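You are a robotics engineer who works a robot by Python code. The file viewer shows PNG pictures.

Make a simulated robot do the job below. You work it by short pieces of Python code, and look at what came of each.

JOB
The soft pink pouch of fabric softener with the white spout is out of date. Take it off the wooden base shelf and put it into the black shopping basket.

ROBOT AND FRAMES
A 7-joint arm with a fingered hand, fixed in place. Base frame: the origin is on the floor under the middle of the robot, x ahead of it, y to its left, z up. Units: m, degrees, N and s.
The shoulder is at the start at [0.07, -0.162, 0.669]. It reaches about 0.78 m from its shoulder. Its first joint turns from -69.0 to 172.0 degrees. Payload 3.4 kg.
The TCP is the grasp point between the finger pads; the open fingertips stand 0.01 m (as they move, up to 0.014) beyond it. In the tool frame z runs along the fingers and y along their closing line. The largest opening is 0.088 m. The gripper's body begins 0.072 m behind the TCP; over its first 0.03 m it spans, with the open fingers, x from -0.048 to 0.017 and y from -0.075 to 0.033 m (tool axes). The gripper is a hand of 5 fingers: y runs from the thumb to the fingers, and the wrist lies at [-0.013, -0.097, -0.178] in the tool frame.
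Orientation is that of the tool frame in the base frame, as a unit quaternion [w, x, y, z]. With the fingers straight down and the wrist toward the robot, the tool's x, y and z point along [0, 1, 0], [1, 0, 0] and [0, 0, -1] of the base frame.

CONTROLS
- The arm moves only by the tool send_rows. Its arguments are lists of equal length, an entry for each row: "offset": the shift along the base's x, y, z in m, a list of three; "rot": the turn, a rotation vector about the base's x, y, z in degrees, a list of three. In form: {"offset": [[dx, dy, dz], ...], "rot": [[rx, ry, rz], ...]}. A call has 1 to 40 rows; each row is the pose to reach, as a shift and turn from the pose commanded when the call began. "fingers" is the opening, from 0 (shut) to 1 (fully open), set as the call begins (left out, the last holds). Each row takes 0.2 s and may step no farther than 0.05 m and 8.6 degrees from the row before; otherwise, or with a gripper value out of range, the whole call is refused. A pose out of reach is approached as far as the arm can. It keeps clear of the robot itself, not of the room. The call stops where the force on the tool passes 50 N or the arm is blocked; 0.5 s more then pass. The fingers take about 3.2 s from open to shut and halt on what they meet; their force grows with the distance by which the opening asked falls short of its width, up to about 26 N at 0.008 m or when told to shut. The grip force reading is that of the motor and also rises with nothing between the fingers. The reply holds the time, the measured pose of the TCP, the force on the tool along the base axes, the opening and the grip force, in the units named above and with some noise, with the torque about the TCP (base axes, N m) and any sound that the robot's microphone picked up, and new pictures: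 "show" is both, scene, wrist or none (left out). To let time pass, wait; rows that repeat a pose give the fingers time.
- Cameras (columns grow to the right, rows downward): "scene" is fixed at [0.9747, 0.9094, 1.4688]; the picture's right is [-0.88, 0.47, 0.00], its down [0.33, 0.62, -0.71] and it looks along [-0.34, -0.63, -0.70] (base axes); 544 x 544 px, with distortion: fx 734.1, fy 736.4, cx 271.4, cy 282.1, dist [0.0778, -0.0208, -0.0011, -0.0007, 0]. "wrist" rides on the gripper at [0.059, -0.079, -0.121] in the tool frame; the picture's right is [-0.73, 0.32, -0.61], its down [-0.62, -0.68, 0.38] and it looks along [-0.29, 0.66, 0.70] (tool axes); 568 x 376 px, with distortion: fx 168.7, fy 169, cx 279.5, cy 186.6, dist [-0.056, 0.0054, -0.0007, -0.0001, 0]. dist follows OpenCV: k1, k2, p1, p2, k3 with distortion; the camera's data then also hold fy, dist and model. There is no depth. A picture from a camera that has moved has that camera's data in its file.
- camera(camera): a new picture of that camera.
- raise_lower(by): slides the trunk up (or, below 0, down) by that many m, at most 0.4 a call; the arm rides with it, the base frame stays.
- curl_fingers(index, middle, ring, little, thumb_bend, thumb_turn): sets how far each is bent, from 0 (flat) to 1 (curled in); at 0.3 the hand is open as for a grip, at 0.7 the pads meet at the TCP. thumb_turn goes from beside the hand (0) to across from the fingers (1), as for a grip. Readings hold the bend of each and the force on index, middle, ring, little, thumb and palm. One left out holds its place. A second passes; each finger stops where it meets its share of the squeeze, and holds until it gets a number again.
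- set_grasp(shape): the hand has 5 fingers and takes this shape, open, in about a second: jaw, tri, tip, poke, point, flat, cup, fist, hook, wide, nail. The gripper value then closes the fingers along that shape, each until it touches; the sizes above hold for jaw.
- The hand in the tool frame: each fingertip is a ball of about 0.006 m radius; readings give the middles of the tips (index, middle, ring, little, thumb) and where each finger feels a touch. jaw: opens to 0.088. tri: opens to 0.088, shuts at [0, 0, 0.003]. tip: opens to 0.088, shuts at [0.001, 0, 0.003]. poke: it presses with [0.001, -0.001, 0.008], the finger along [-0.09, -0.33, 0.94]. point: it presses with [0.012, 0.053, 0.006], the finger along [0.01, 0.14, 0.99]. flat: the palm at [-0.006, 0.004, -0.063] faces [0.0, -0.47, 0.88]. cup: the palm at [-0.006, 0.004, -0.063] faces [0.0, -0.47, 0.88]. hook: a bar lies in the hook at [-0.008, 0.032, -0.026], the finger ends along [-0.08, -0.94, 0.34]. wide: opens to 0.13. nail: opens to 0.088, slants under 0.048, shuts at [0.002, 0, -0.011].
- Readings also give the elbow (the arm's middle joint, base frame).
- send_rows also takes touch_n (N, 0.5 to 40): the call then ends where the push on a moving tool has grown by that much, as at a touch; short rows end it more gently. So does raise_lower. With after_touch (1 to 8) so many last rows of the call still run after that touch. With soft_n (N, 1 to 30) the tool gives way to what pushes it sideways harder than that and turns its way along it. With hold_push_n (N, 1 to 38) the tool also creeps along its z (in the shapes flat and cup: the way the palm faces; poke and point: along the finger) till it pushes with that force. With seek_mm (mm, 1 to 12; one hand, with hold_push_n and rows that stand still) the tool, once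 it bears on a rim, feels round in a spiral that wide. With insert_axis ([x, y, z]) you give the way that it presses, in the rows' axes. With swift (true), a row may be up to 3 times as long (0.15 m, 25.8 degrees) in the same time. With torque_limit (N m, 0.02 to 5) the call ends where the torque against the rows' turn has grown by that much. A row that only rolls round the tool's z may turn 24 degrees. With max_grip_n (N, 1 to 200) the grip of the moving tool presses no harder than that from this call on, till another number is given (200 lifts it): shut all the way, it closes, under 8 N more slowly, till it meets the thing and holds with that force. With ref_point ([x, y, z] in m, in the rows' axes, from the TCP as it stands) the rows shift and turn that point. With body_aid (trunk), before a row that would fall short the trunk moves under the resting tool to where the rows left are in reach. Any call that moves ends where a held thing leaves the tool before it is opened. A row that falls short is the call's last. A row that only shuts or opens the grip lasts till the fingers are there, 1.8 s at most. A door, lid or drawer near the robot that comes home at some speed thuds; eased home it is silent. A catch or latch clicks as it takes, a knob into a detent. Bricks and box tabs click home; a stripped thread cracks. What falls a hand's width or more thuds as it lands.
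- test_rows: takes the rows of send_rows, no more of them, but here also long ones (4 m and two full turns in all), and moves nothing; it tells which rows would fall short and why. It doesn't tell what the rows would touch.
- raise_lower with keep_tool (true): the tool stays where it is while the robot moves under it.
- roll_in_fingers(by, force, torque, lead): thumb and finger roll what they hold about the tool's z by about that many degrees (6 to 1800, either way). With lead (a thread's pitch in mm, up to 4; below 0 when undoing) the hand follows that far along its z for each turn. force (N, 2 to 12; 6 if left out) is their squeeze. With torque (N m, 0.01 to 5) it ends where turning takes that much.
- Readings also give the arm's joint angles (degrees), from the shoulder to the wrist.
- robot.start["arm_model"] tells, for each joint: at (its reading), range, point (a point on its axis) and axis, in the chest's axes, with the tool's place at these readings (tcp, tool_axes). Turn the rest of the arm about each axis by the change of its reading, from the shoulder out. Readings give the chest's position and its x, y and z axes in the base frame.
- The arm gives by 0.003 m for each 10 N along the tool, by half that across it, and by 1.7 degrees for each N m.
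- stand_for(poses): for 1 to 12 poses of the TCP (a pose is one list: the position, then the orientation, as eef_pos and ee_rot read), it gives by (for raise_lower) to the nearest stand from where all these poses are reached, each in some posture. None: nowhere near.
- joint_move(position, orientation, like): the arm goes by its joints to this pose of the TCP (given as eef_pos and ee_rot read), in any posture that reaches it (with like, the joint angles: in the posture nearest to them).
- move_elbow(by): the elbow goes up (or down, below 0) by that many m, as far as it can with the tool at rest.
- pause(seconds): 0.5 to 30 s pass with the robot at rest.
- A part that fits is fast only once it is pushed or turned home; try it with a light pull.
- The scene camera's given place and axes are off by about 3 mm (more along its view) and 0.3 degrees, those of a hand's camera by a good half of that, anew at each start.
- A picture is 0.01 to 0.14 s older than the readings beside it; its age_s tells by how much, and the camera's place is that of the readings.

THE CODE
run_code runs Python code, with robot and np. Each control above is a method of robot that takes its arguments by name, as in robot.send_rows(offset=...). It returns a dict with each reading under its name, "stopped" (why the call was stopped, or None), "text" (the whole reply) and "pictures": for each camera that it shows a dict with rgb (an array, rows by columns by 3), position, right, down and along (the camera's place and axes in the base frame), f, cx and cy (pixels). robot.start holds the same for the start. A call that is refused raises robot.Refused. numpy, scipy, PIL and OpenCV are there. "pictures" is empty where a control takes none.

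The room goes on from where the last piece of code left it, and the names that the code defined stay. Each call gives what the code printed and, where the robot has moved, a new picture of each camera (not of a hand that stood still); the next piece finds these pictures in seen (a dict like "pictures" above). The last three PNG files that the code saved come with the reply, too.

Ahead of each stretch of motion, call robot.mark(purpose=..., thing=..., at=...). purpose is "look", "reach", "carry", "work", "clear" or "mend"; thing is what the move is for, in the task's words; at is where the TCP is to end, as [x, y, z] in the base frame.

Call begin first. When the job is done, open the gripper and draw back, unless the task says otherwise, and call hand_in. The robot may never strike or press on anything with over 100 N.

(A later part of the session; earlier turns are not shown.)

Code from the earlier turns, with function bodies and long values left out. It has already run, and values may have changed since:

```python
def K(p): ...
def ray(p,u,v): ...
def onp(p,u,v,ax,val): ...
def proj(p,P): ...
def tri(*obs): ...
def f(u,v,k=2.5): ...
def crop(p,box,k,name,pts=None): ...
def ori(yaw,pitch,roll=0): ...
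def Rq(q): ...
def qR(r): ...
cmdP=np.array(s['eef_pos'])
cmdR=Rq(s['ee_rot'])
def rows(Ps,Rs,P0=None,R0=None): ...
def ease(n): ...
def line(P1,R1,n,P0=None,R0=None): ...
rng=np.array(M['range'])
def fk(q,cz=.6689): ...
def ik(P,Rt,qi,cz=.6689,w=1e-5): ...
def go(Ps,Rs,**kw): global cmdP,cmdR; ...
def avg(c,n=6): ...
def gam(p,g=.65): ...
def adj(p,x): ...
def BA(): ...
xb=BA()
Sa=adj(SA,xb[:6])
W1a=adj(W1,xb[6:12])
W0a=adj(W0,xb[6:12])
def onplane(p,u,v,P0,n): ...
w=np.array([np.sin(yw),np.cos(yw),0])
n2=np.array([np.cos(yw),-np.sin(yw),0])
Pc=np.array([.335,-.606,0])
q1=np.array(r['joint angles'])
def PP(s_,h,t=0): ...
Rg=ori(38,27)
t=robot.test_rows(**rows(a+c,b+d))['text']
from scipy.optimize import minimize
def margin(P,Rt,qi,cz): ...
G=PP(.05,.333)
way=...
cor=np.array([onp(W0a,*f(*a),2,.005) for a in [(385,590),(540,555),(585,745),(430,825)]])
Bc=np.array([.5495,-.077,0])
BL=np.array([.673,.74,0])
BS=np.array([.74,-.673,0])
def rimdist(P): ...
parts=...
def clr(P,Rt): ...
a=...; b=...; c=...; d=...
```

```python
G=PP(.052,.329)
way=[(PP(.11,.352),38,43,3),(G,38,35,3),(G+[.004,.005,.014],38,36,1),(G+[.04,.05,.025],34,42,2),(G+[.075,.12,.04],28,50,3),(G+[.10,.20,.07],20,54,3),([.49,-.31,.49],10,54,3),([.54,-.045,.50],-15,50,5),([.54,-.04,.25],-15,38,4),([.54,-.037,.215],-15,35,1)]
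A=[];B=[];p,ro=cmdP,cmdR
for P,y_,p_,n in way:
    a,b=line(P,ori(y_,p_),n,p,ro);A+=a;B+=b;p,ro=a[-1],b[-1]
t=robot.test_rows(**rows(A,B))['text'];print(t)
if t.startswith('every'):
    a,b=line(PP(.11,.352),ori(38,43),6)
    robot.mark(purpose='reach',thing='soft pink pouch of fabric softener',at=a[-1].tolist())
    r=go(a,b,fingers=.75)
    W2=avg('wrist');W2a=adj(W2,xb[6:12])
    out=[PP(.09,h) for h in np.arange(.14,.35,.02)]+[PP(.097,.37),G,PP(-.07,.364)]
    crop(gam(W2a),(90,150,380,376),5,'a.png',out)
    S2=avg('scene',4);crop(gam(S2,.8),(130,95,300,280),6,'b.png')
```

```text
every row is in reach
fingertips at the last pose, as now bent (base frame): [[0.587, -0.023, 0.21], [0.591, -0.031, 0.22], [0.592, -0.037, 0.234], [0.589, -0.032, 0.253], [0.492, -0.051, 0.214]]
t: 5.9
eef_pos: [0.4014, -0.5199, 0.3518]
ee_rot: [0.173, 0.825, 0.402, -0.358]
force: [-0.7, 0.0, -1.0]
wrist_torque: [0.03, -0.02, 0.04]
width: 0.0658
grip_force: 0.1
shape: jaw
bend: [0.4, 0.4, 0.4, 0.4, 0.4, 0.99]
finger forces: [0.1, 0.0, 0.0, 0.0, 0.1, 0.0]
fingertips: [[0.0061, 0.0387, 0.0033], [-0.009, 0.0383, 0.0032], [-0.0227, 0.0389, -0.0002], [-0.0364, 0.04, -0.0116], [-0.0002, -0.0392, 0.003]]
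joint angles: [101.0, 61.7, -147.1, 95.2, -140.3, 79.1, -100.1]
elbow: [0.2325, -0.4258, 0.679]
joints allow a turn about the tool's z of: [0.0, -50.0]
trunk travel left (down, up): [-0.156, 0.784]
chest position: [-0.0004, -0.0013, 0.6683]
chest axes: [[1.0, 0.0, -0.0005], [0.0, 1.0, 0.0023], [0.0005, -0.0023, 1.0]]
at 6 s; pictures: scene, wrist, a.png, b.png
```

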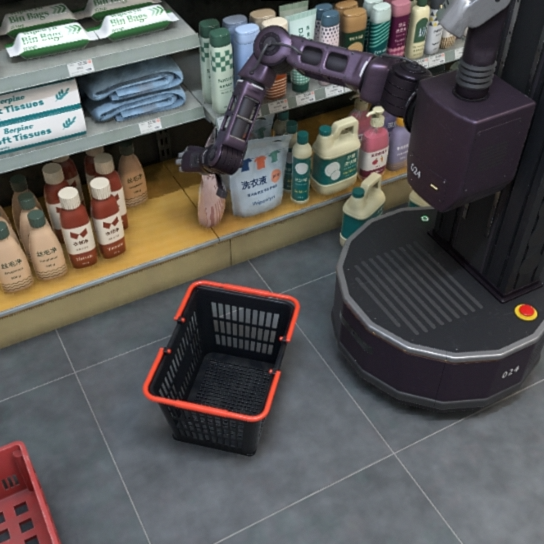

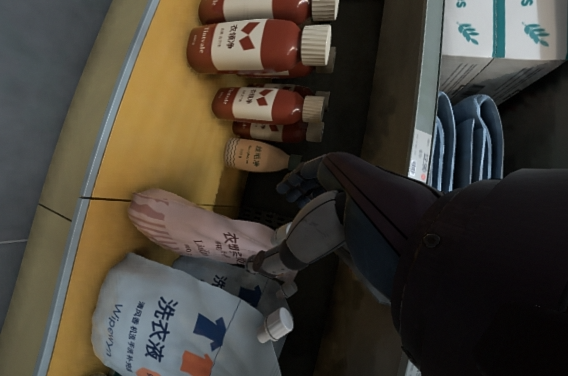

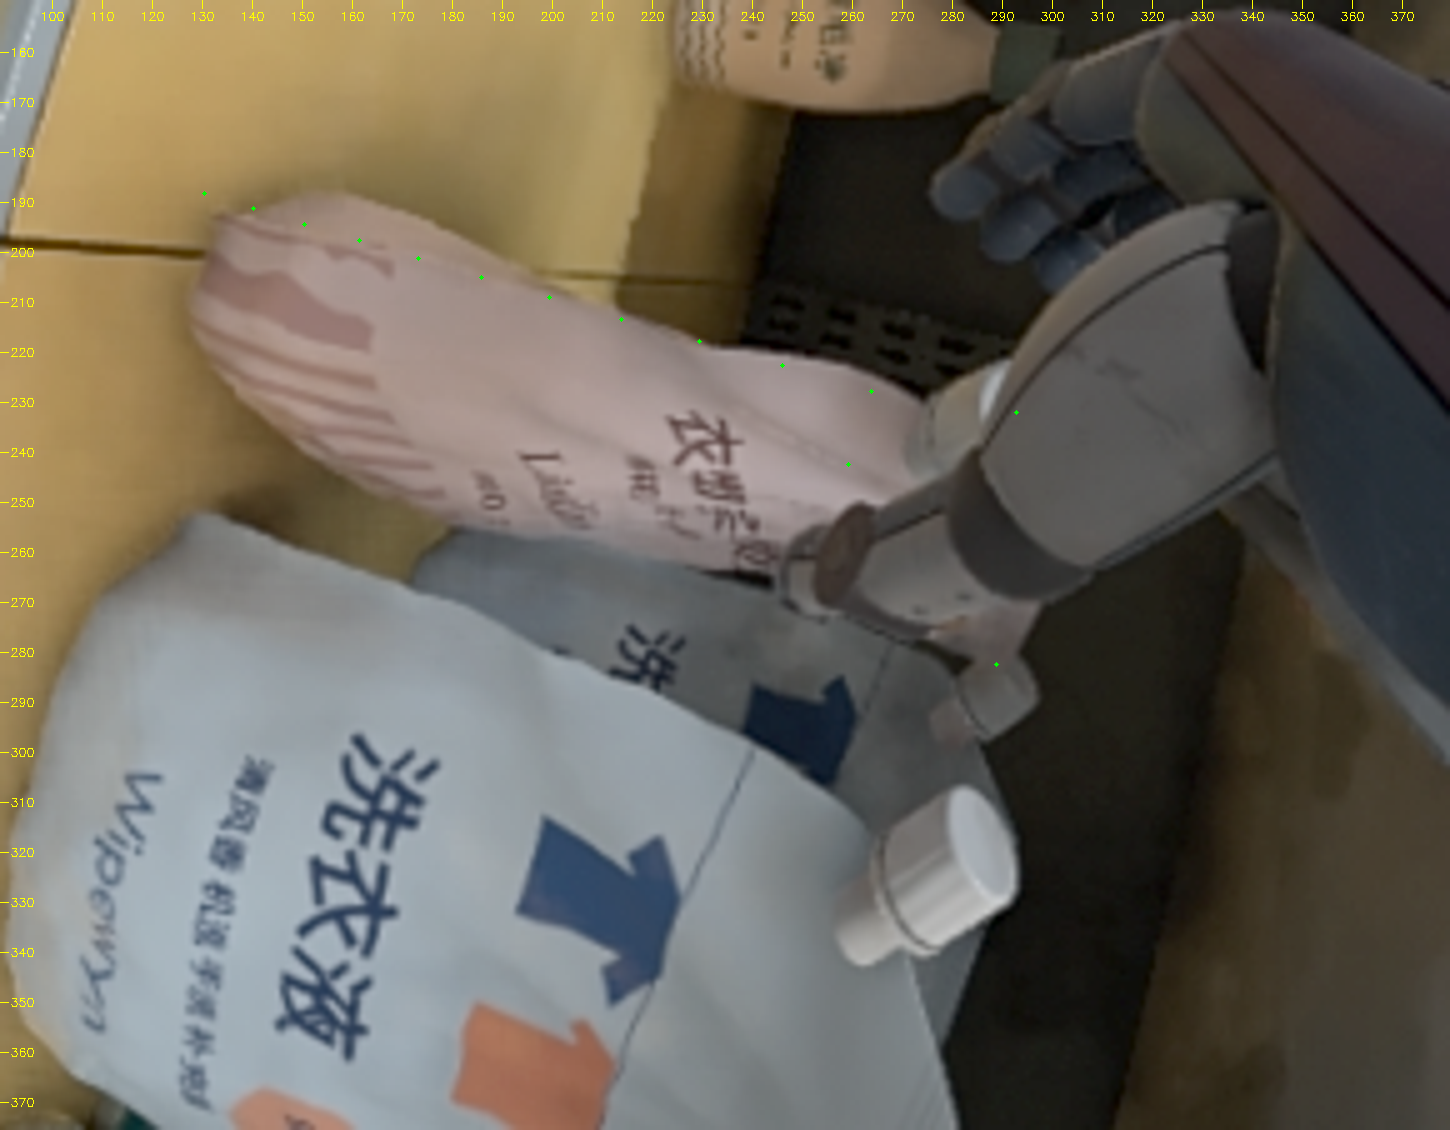

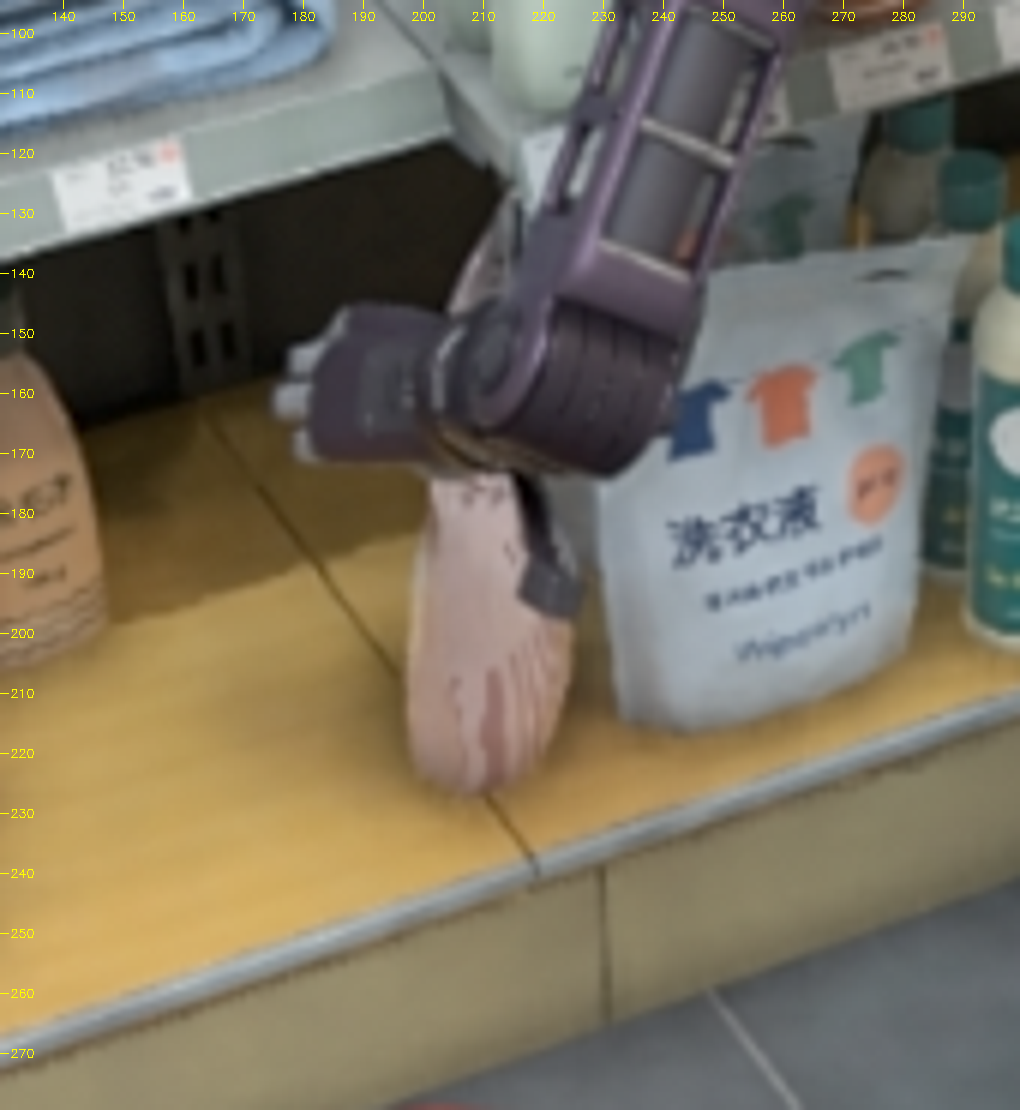

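```python
for n,a,b in [('notch',(225.5,237),(230,219)),('char',(226.5,248.5),(223,233)),('char2',(234.5,249.5),(235,235)),('L',(207,256.3),(194,240.5)),('redtop',(182,242.5),(164,219.5)),('spoutbase',(260,243),(274.5,229)),('capedge',(264.7,245),(285.5,230)),('bluespout',(278.5,317.5),(286,317.5)),('tagL',(373.5,136.5),(416.5,130)),('seamfoot',(158,229.5),(130.5,200.7))]:
    X,e=tri((W1a,*a),(W2a,*b));print(n,X,e,'s',round((X-Pc)@w,3),'t',round((X-Pc)@n2,3))
crop(gam(W1a),(215,225,295,275),14,'a.png');crop(gam(W2a),(215,210,305,266),13,'b.png')
Rg=ori(38,35)
for c,rr in parts: print(G+Rg.apply(c),rr)
```

```text
notch [ 0.3923 -0.5214  0.3085] [0.0003, 0.0003] s 0.102 t -0.007
char [ 0.3686 -0.5508  0.2877] [0.0, 0.0] s 0.064 t -0.007
char2 [ 0.3721 -0.5452  0.3061] [0.0001, 0.0001] s 0.071 t -0.008
L [ 0.3472 -0.5557  0.247 ] [0.0003, 0.0003] s 0.047 t -0.021
redtop [ 0.3672 -0.5312  0.2174] [0.0001, 0.0001] s 0.079 t -0.021
spoutbase [ 0.3921 -0.5311  0.3522] [0.0006, 0.0006] s 0.094 t -0.001
capedge [ 0.3955 -0.5172  0.3656] [0.0013, 0.0013] s 0.107 t -0.007
bluespout [ 0.3113 -0.5402  0.3805] [0.001, 0.001] s 0.037 t -0.059
tagL [ 0.5241 -0.56    0.4702] [0.0011, 0.0011] s 0.153 t 0.121
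seamfoot [ 0.3746 -0.5355  0.1458] [0.0005, 0.0005] s 0.08 t -0.012
[ 0.386  -0.3978  0.3525] 0.024
[ 0.3862 -0.4105  0.3737] 0.012
[ 0.3803 -0.4539  0.4119] 0.038
[ 0.3758 -0.3963  0.4417] 0.042
[ 0.388  -0.4894  0.3737] 0.016
[ 0.3675 -0.5076  0.3511] 0.014
at 6 s; pictures: a.png, b.png
```

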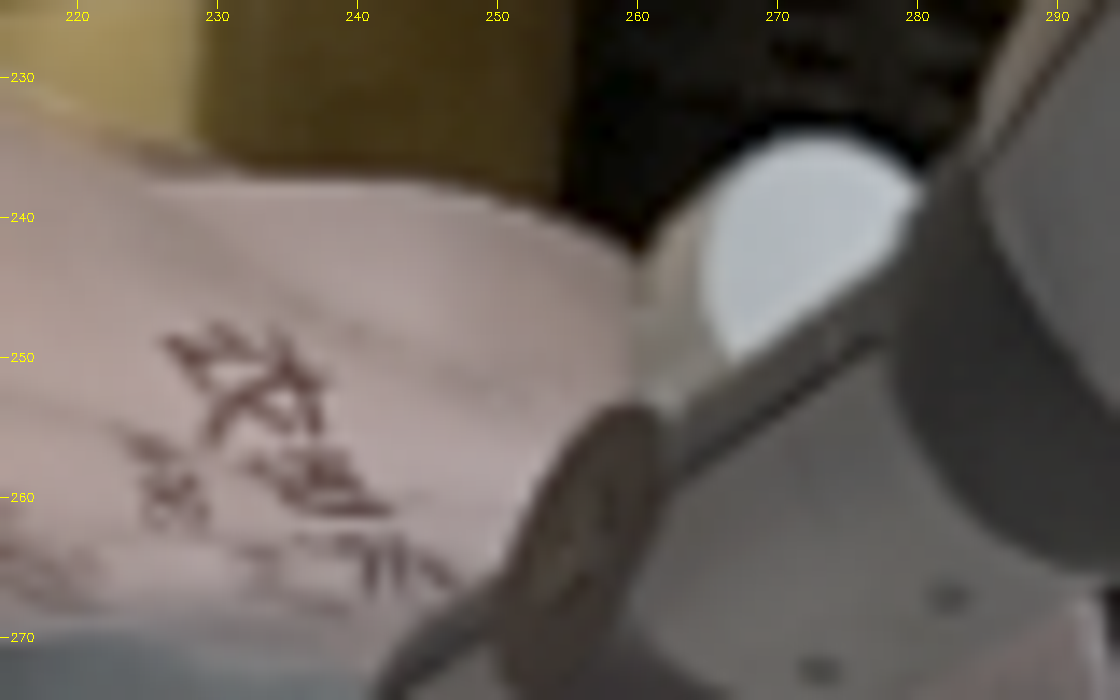

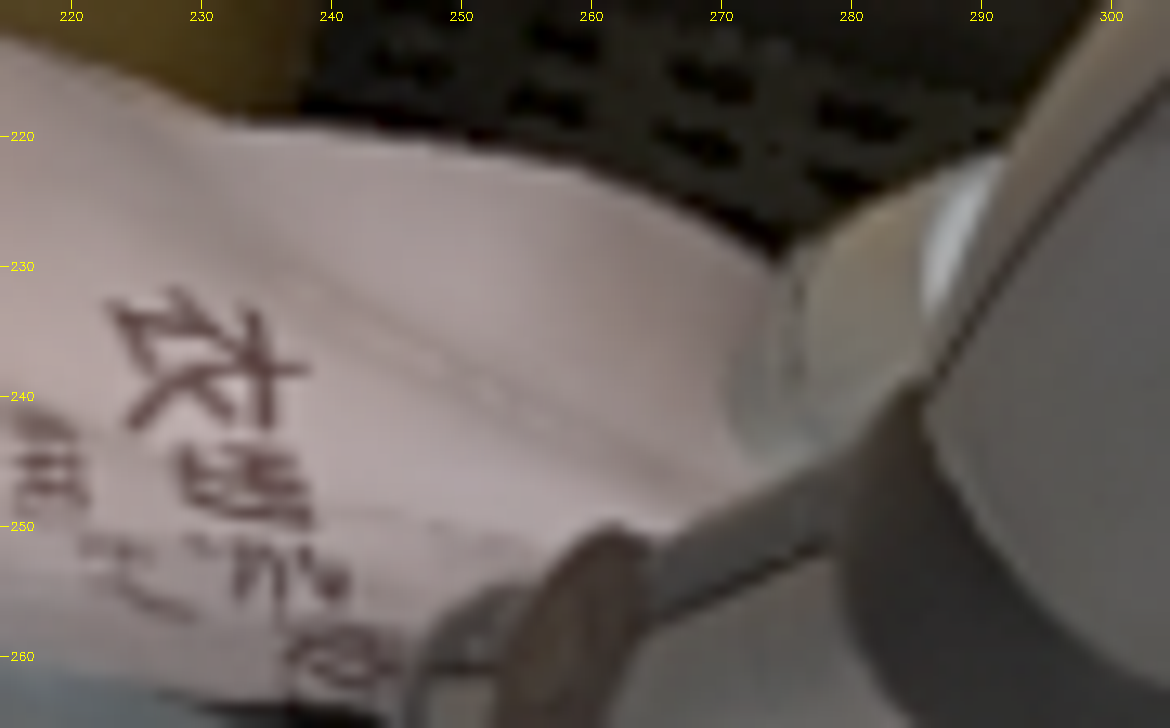

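```python
G=PP(.053,.329,.001)
a,b=line(G,Rg,6)
robot.mark(purpose='reach',thing='soft pink pouch of fabric softener',at=G.tolist())
r=go(a,b,touch_n=4)
W3=avg('wrist',4);W3a=adj(W3,xb[6:12]);crop(gam(W3a),(60,120,400,376),4,'a.png',out)
S3=avg('scene',4);crop(gam(S3,.8),(130,95,300,280),6,'b.png')
```

```text
t: 8.8
eef_pos: [0.3702, -0.5646, 0.3296]
ee_rot: [0.203, 0.797, 0.389, -0.415]
force: [0.6, -0.6, 0.1]
wrist_torque: [0.0, -0.01, 0.01]
width: 0.0658
grip_force: 0.0
shape: jaw
bend: [0.4, 0.4, 0.4, 0.4, 0.4, 0.99]
finger forces: [0.0, 0.0, 0.1, 0.1, 0.0, 0.0]
fingertips: [[0.0061, 0.0387, 0.0033], [-0.009, 0.0383, 0.0032], [-0.0227, 0.0389, -0.0002], [-0.0364, 0.04, -0.0116], [-0.0002, -0.0392, 0.003]]
joint angles: [89.4, 65.1, -140.7, 88.9, -147.8, 79.9, -104.3]
elbow: [0.213, -0.4313, 0.6459]
joints allow a turn about the tool's z of: [0.0, -50.0]
trunk travel left (down, up): [-0.156, 0.784]
chest position: [0.0, -0.0013, 0.6699]
chest axes: [[1.0, 0.0, -0.0005], [0.0, 1.0, 0.0024], [0.0005, -0.0024, 1.0]]
at 9 s; pictures: scene, wrist, a.png, b.png
```

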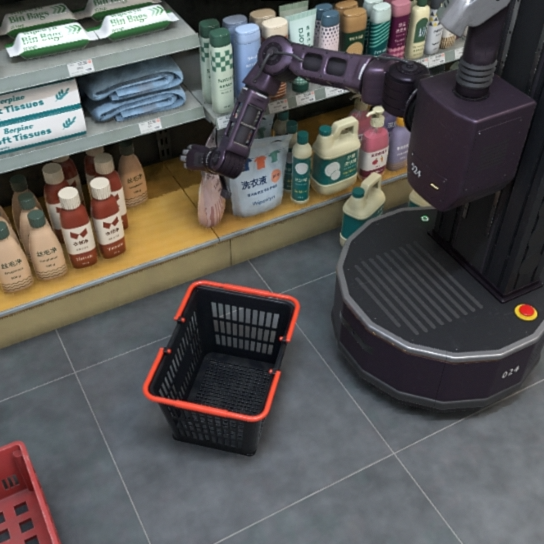

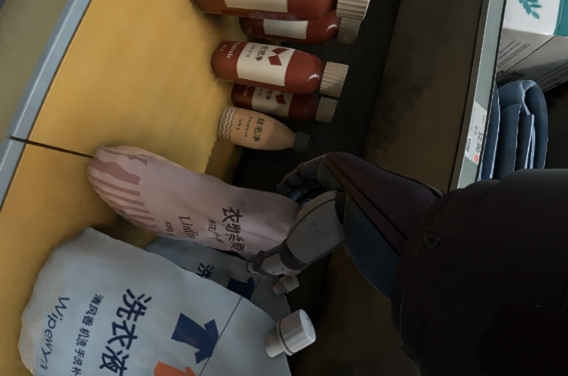

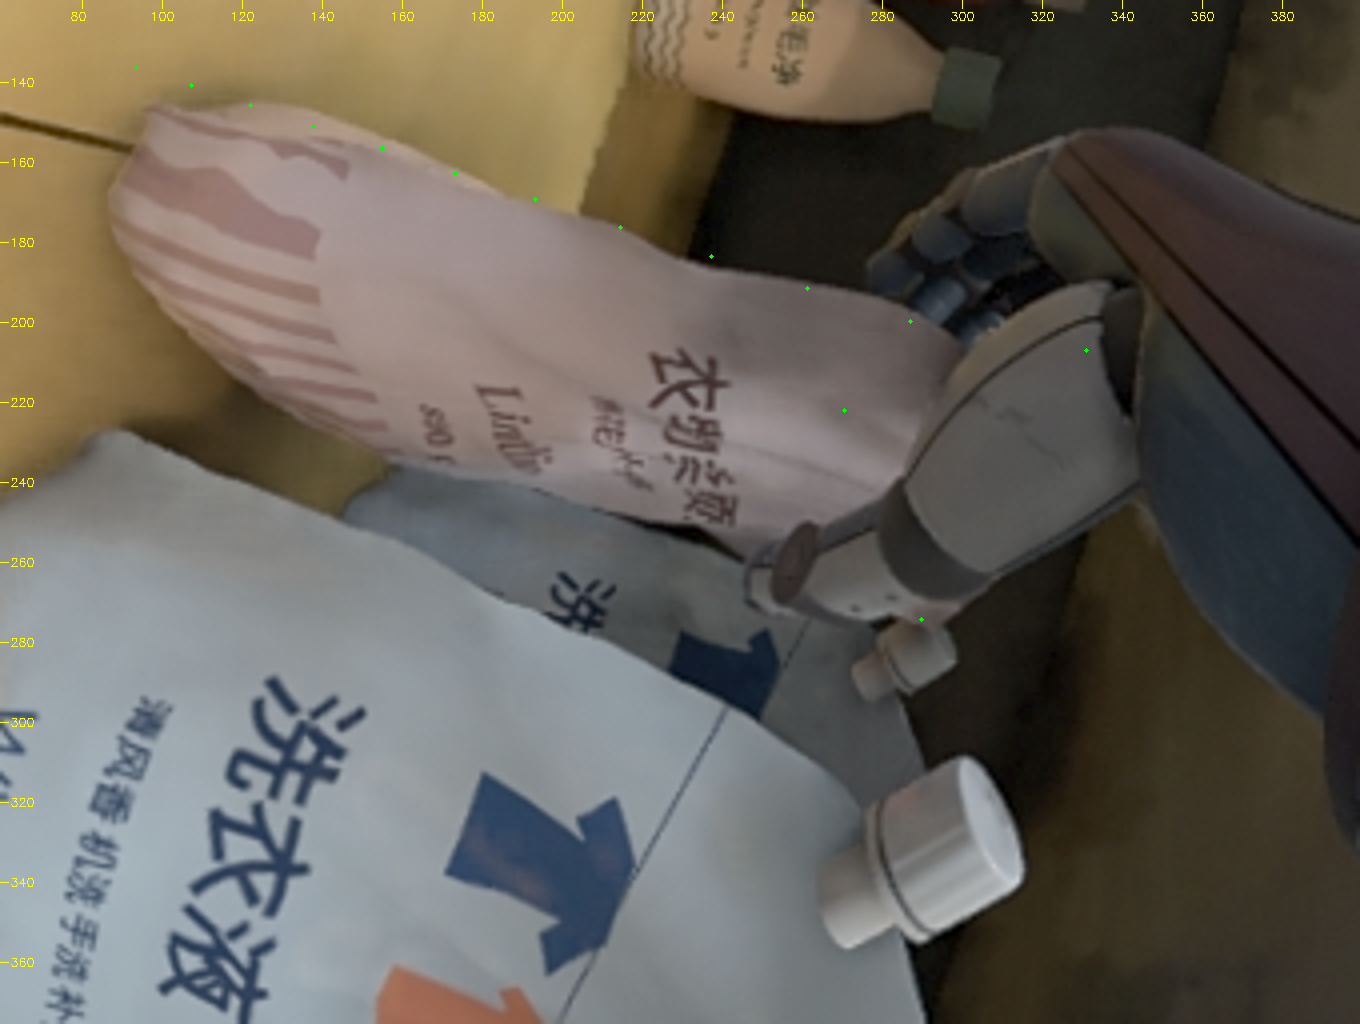

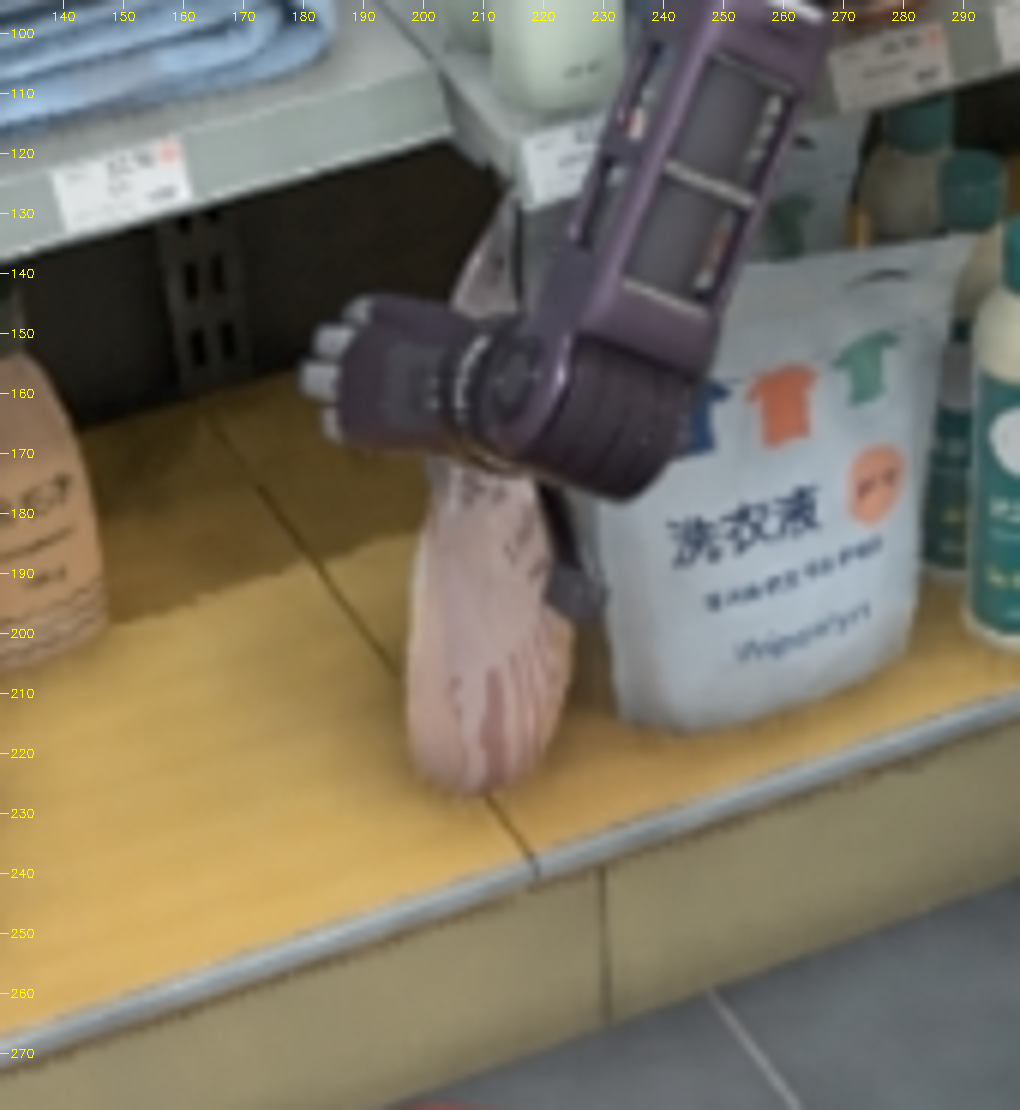

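```python
r=go([cmdP]*3,[cmdR]*3,fingers=0)
```

```text
t: 12.4
eef_pos: [0.3704, -0.5643, 0.3299]
ee_rot: [0.204, 0.796, 0.39, -0.415]
force: [-0.6, 0.6, 1.1]
mean force: [-0.03, 0.05, 0.12]
wrist_torque: [-0.01, 0.01, 0.0]
width: 0.0
grip_force: 25.9
shape: jaw
bend: [0.59, 0.74, 0.72, 0.72, 0.71, 1.0]
finger forces: [0.0, 0.0, 0.1, 0.0, 0.0, 0.1]
fingertips: [[0.0076, 0.0127, 0.0068], [-0.0095, -0.006, 0.0008], [-0.0227, -0.0009, -0.0003], [-0.0363, -0.0002, -0.0104], [0.003, -0.0012, 0.0019]]
joint angles: [89.5, 65.1, -140.7, 89.0, -147.8, 79.9, -104.3]
elbow: [0.2173, -0.4331, 0.645]
joints allow a turn about the tool's z of: [0.0, -50.0]
trunk travel left (down, up): [-0.156, 0.784]
chest position: [-0.0001, -0.0013, 0.6698]
chest axes: [[1.0, 0.0, -0.0004], [0.0, 1.0, 0.0023], [0.0004, -0.0023, 1.0]]
at 13 s; pictures: scene, wrist
```

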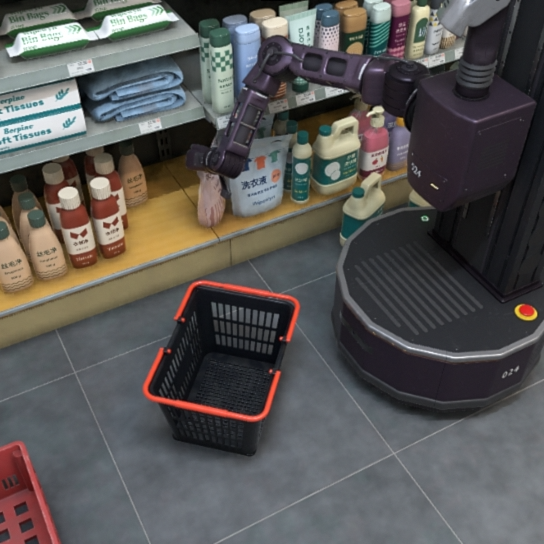

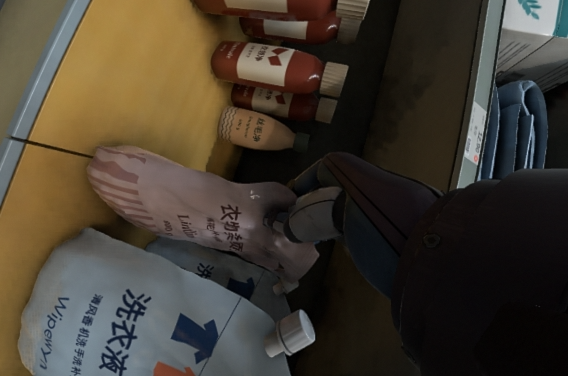

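```python
W4=avg('wrist',6);W4a=adj(W4,xb[6:12]);crop(gam(W4a,.55),(200,140,370,310),7,'a.png')
S4=avg('scene',4);crop(gam(S4,.8),(150,105,270,250),8,'b.png')
```

```text
at 21 s; pictures: a.png, b.png
```

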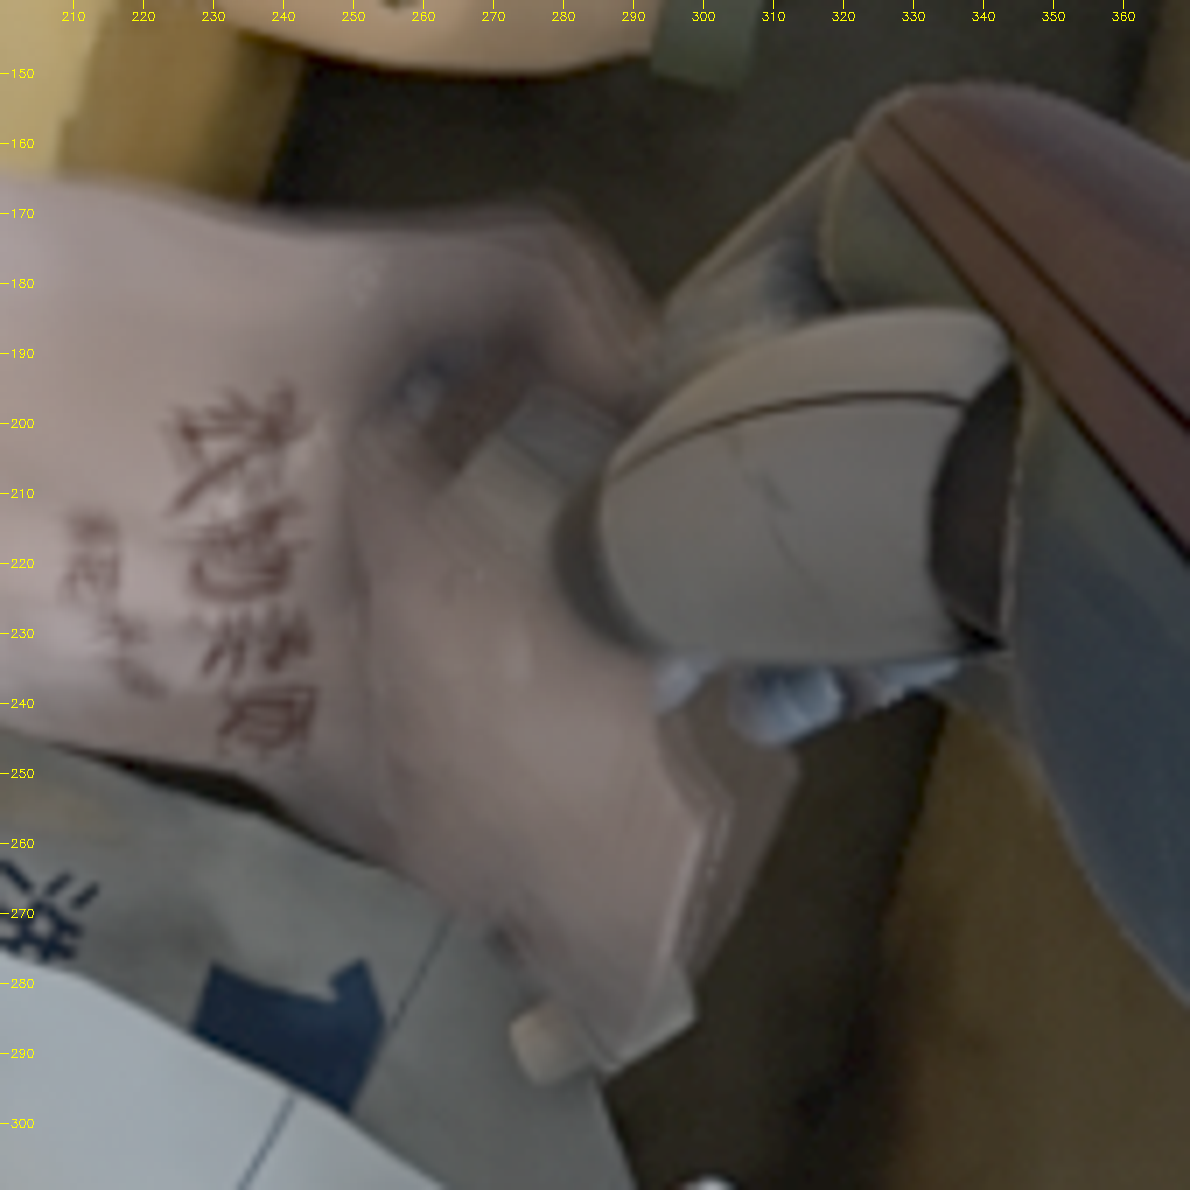

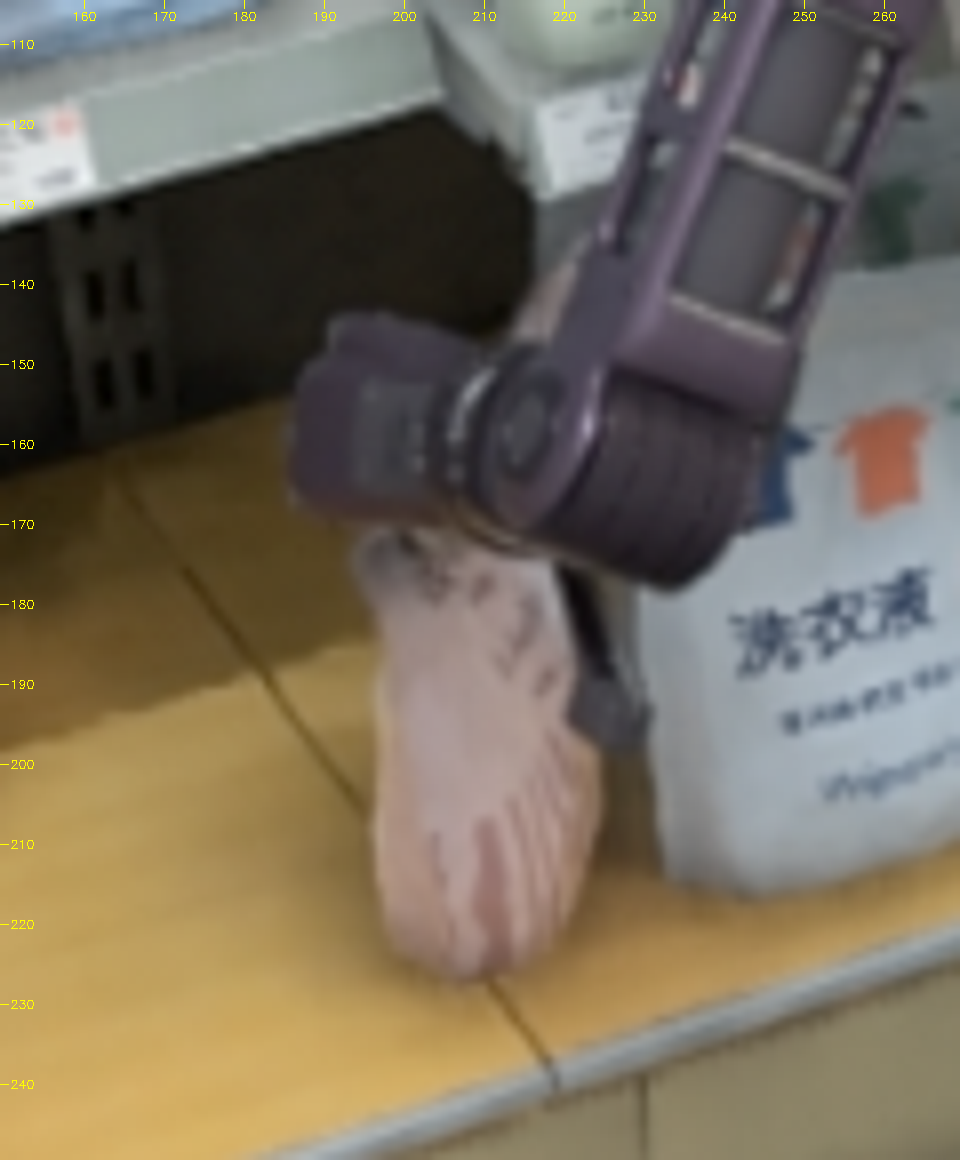

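```python
r=robot.camera(camera='wrist');print(r['text'])
W4=r['pictures']['wrist'];crop(gam(W4,.55),(200,140,370,310),7,'a.png')
```

```text
taken
at 25 s; pictures: a.png
```

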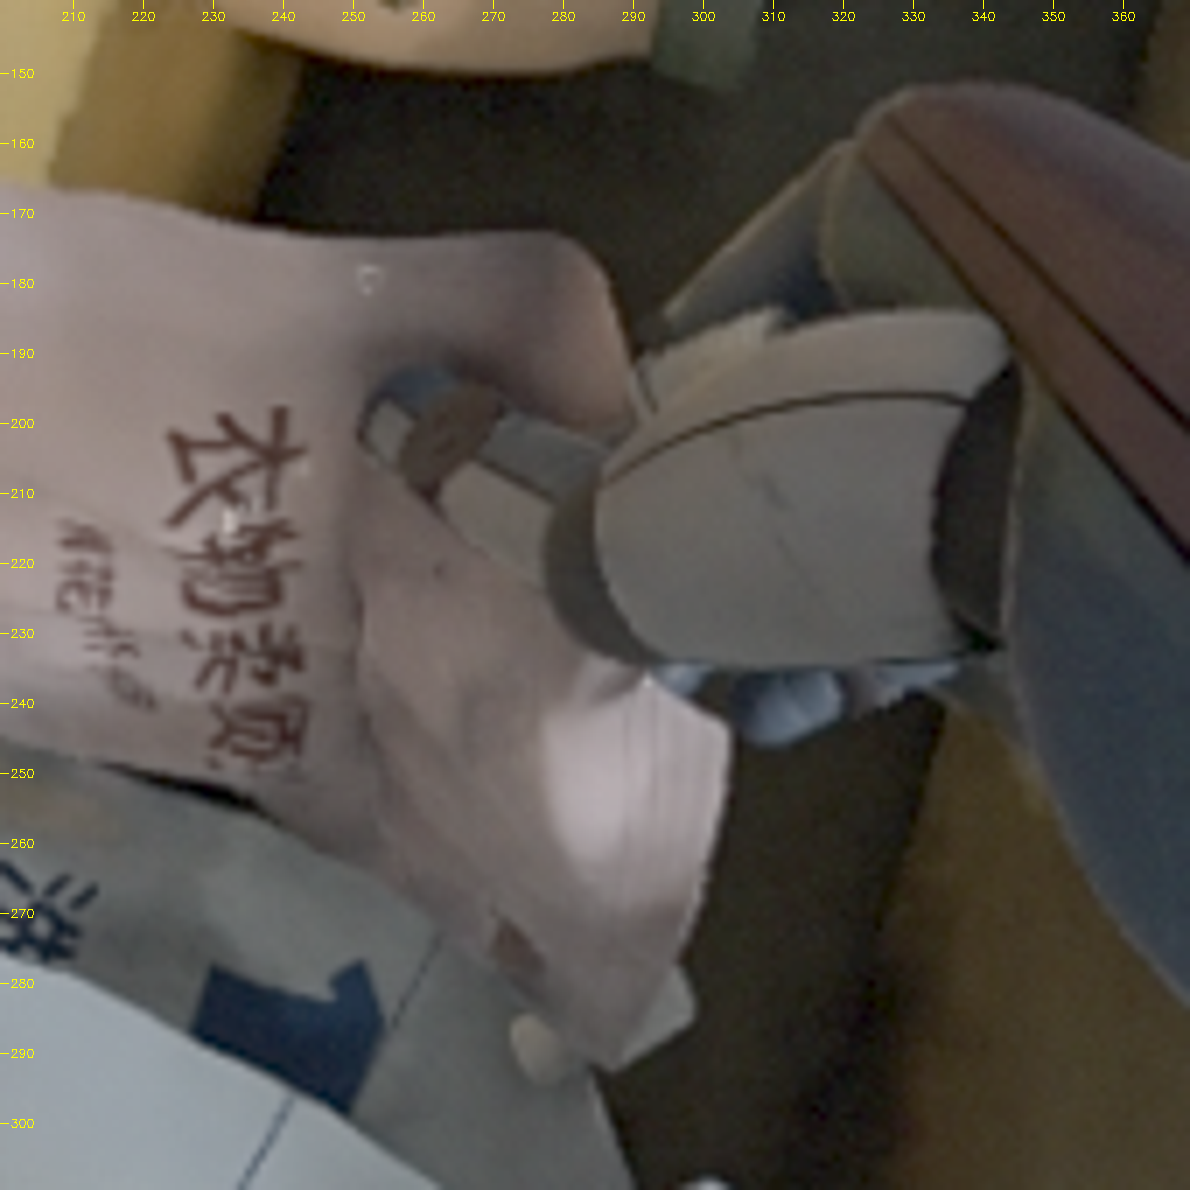

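```python
P=G+[.010,.014,.026]
a,b=line(P,ori(38,37),5)
robot.mark(purpose='carry',thing='soft pink pouch of fabric softener',at=P.tolist())
r=go(a,b)
```

```text
t: 26.6
eef_pos: [0.3795, -0.5522, 0.3543]
ee_rot: [0.194, 0.803, 0.395, -0.401]
force: [-0.9, -0.5, -5.1]
wrist_torque: [-0.09, 0.14, 0.0]
width: 0.0
grip_force: 26.0
shape: jaw
bend: [0.76, 0.76, 0.72, 0.72, 0.73, 0.85]
finger forces: [0.0, 0.1, 0.1, 0.0, 0.1, 0.1]
fingertips: [[0.0041, -0.0123, -0.0031], [-0.0075, -0.0115, -0.0017], [-0.0227, -0.0009, -0.0003], [-0.0363, -0.0002, -0.0104], [0.0262, 0.0056, -0.004]]
joint angles: [99.1, 64.8, -146.9, 93.5, -144.5, 80.7, -104.5]
elbow: [0.2189, -0.4352, 0.669]
joints allow a turn about the tool's z of: [0.0, -50.0]
trunk travel left (down, up): [-0.156, 0.784]
chest position: [0.0003, -0.0018, 0.6694]
chest axes: [[1.0, 0.0, -0.0009], [0.0, 1.0, 0.0032], [0.0009, -0.0032, 1.0]]
at 27 s; pictures: scene, wrist
```

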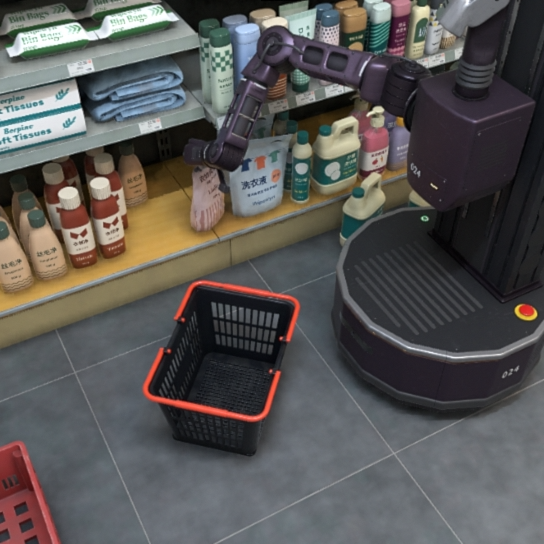

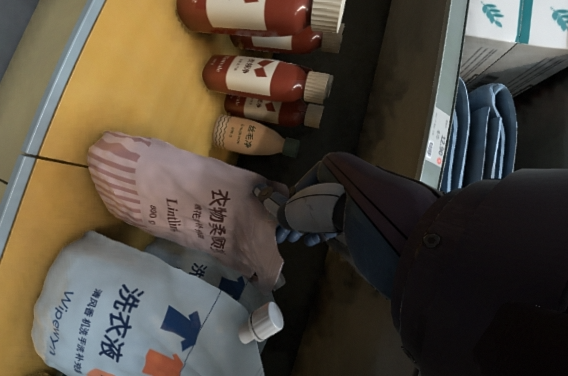

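```python
Wp=seen['wrist']
W5=robot.camera(camera='wrist')['pictures']['wrist']
crop(gam(Wp,.55),(200,140,370,310),6,'c.png')
crop(gam(W5,.55),(200,140,370,310),6,'a.png')
S5=robot.camera(camera='scene')['pictures']['scene'];crop(gam(S5,.8),(150,105,270,250),8,'b.png')
```

```text
at 32 s; pictures: c.png, a.png, b.png
```

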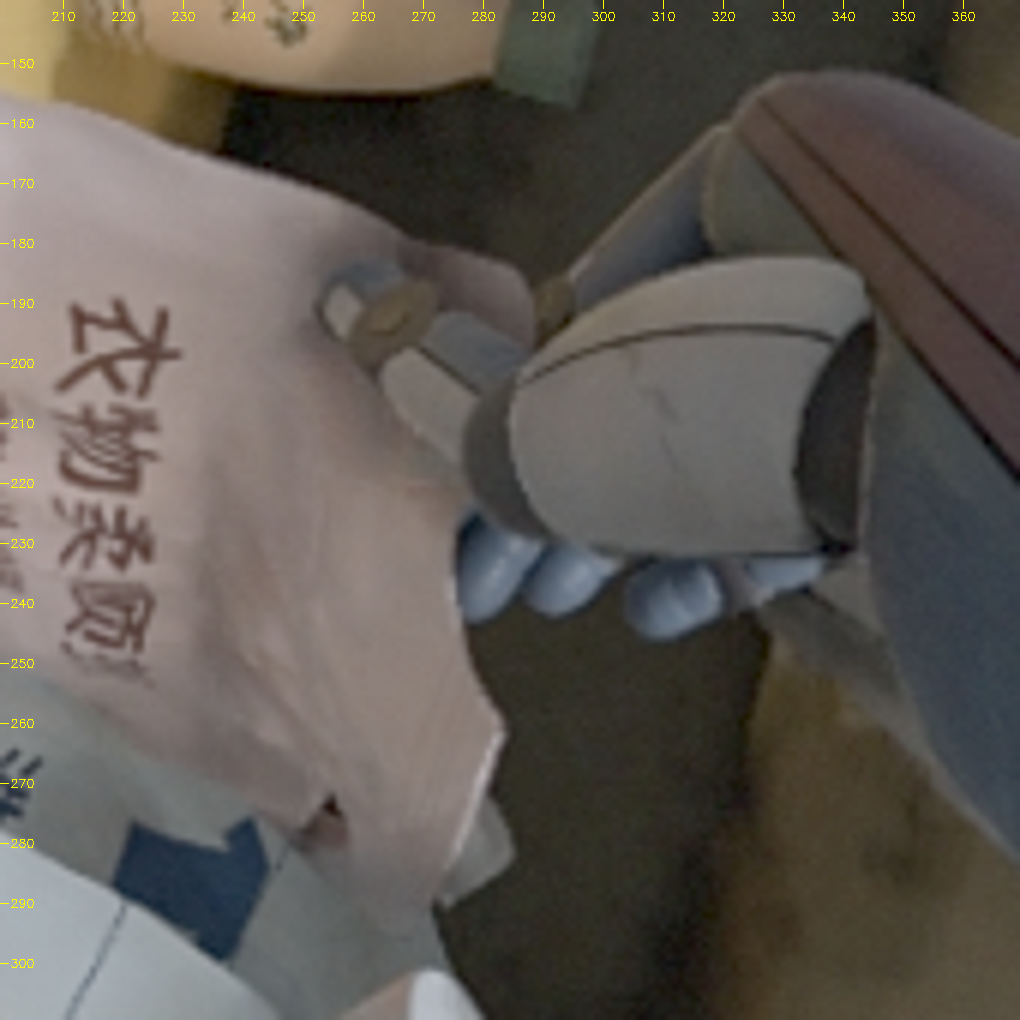

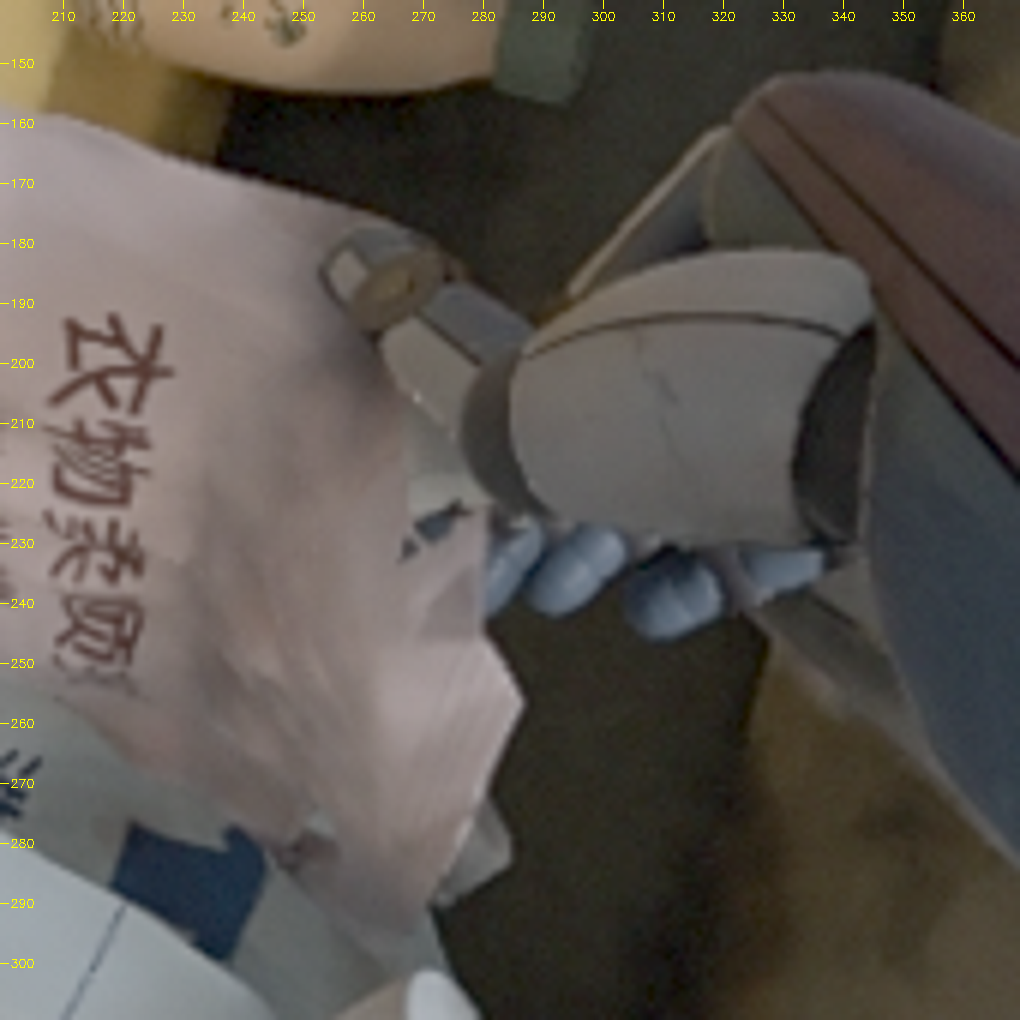

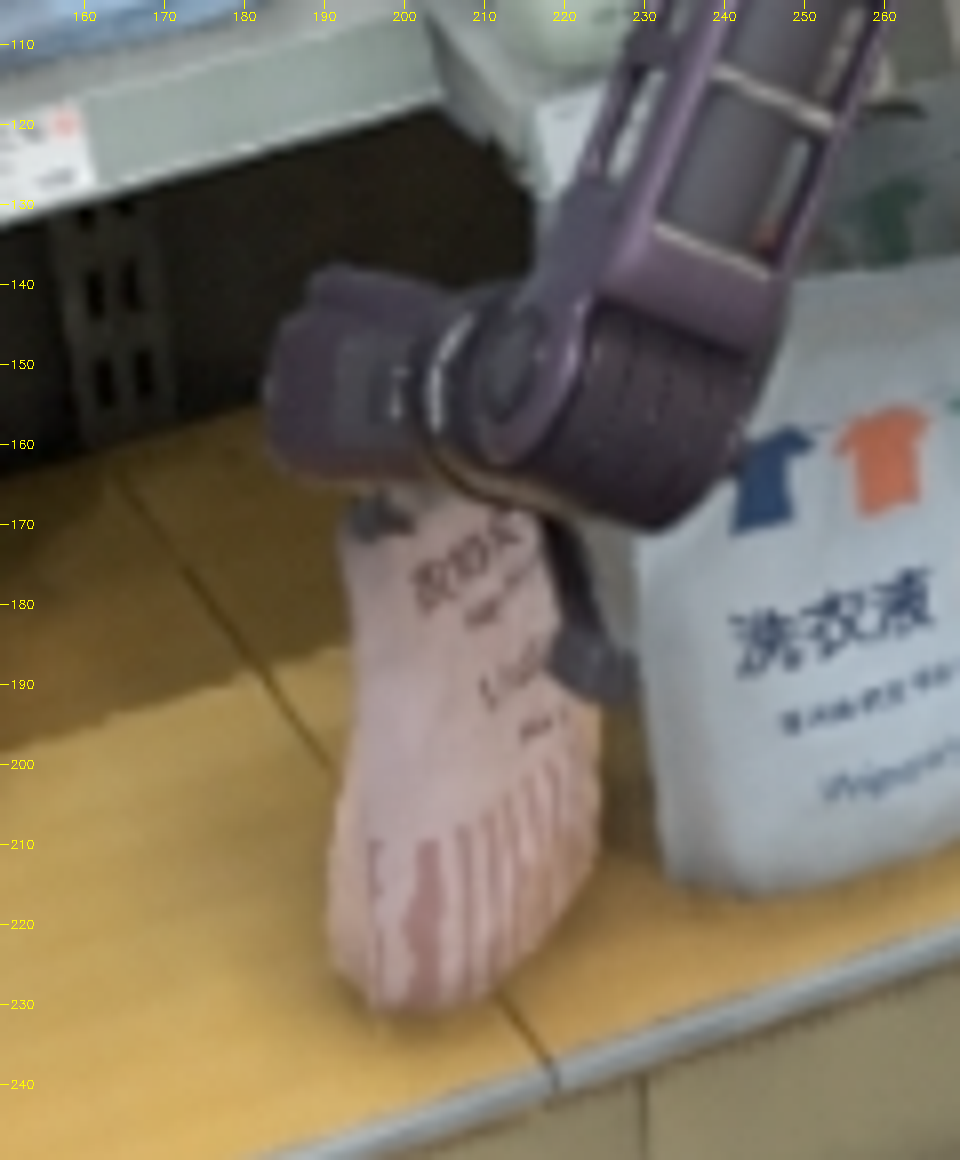

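```python
P=cmdP+[.003,.003,-.018]
a,b=line(P,cmdR,4)
robot.mark(purpose='mend',thing='soft pink pouch of fabric softener',at=P.tolist())
r=go(a,b)
r=go([cmdP]*2,[cmdR]*2,fingers=.95)
```

```text
t: 33.4
eef_pos: [0.3826, -0.5487, 0.338]
ee_rot: [0.194, 0.805, 0.394, -0.4]
force: [0.5, 0.2, 1.3]
wrist_torque: [0.01, -0.04, -0.03]
width: 0.0
grip_force: 26.2
shape: jaw
bend: [0.73, 0.76, 0.72, 0.72, 0.84, 0.79]
finger forces: [0.1, 0.0, 0.0, 0.0, 0.0, 0.1]
fingertips: [[0.0042, -0.0045, 0.0013], [-0.0075, -0.0115, -0.0017], [-0.0227, -0.0009, -0.0003], [-0.0363, -0.0002, -0.0104], [0.0298, 0.0301, -0.0224]]
joint angles: [93.2, 63.3, -142.7, 90.8, -145.0, 80.3, -103.3]
elbow: [0.2249, -0.4272, 0.6567]
joints allow a turn about the tool's z of: [0.0, -50.0]
trunk travel left (down, up): [-0.156, 0.784]
chest position: [0.0009, -0.0014, 0.6683]
chest axes: [[1.0, -0.0001, -0.0004], [0.0001, 1.0, 0.0023], [0.0004, -0.0023, 1.0]]
t: 35.0
eef_pos: [0.3833, -0.5465, 0.3364]
ee_rot: [0.196, 0.804, 0.395, -0.399]
force: [0.0, -0.6, -0.4]
mean force: [0.35, 0.6, 0.44]
wrist_torque: [0.02, -0.01, 0.0]
width: 0.0805
grip_force: 0.1
shape: jaw
bend: [0.33, 0.32, 0.32, 0.33, 0.33, 0.98]
finger forces: [0.0, 0.0, 0.0, 0.0, 0.1, 0.1]
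fingertips: [[0.0047, 0.047, 0.0033], [-0.0086, 0.0486, 0.0035], [-0.0231, 0.0481, -0.0005], [-0.0358, 0.0467, -0.0154], [0.001, -0.0492, 0.0019]]
joint angles: [93.3, 63.5, -142.8, 91.0, -145.2, 80.4, -103.2]
elbow: [0.2236, -0.4318, 0.6565]
joints allow a turn about the tool's z of: [0.0, -50.0]
trunk travel left (down, up): [-0.156, 0.784]
chest position: [0.0009, -0.0015, 0.6683]
chest axes: [[1.0, 0.0, -0.0005], [0.0, 1.0, 0.0024], [0.0005, -0.0024, 1.0]]
at 35 s; pictures: scene, wrist
```

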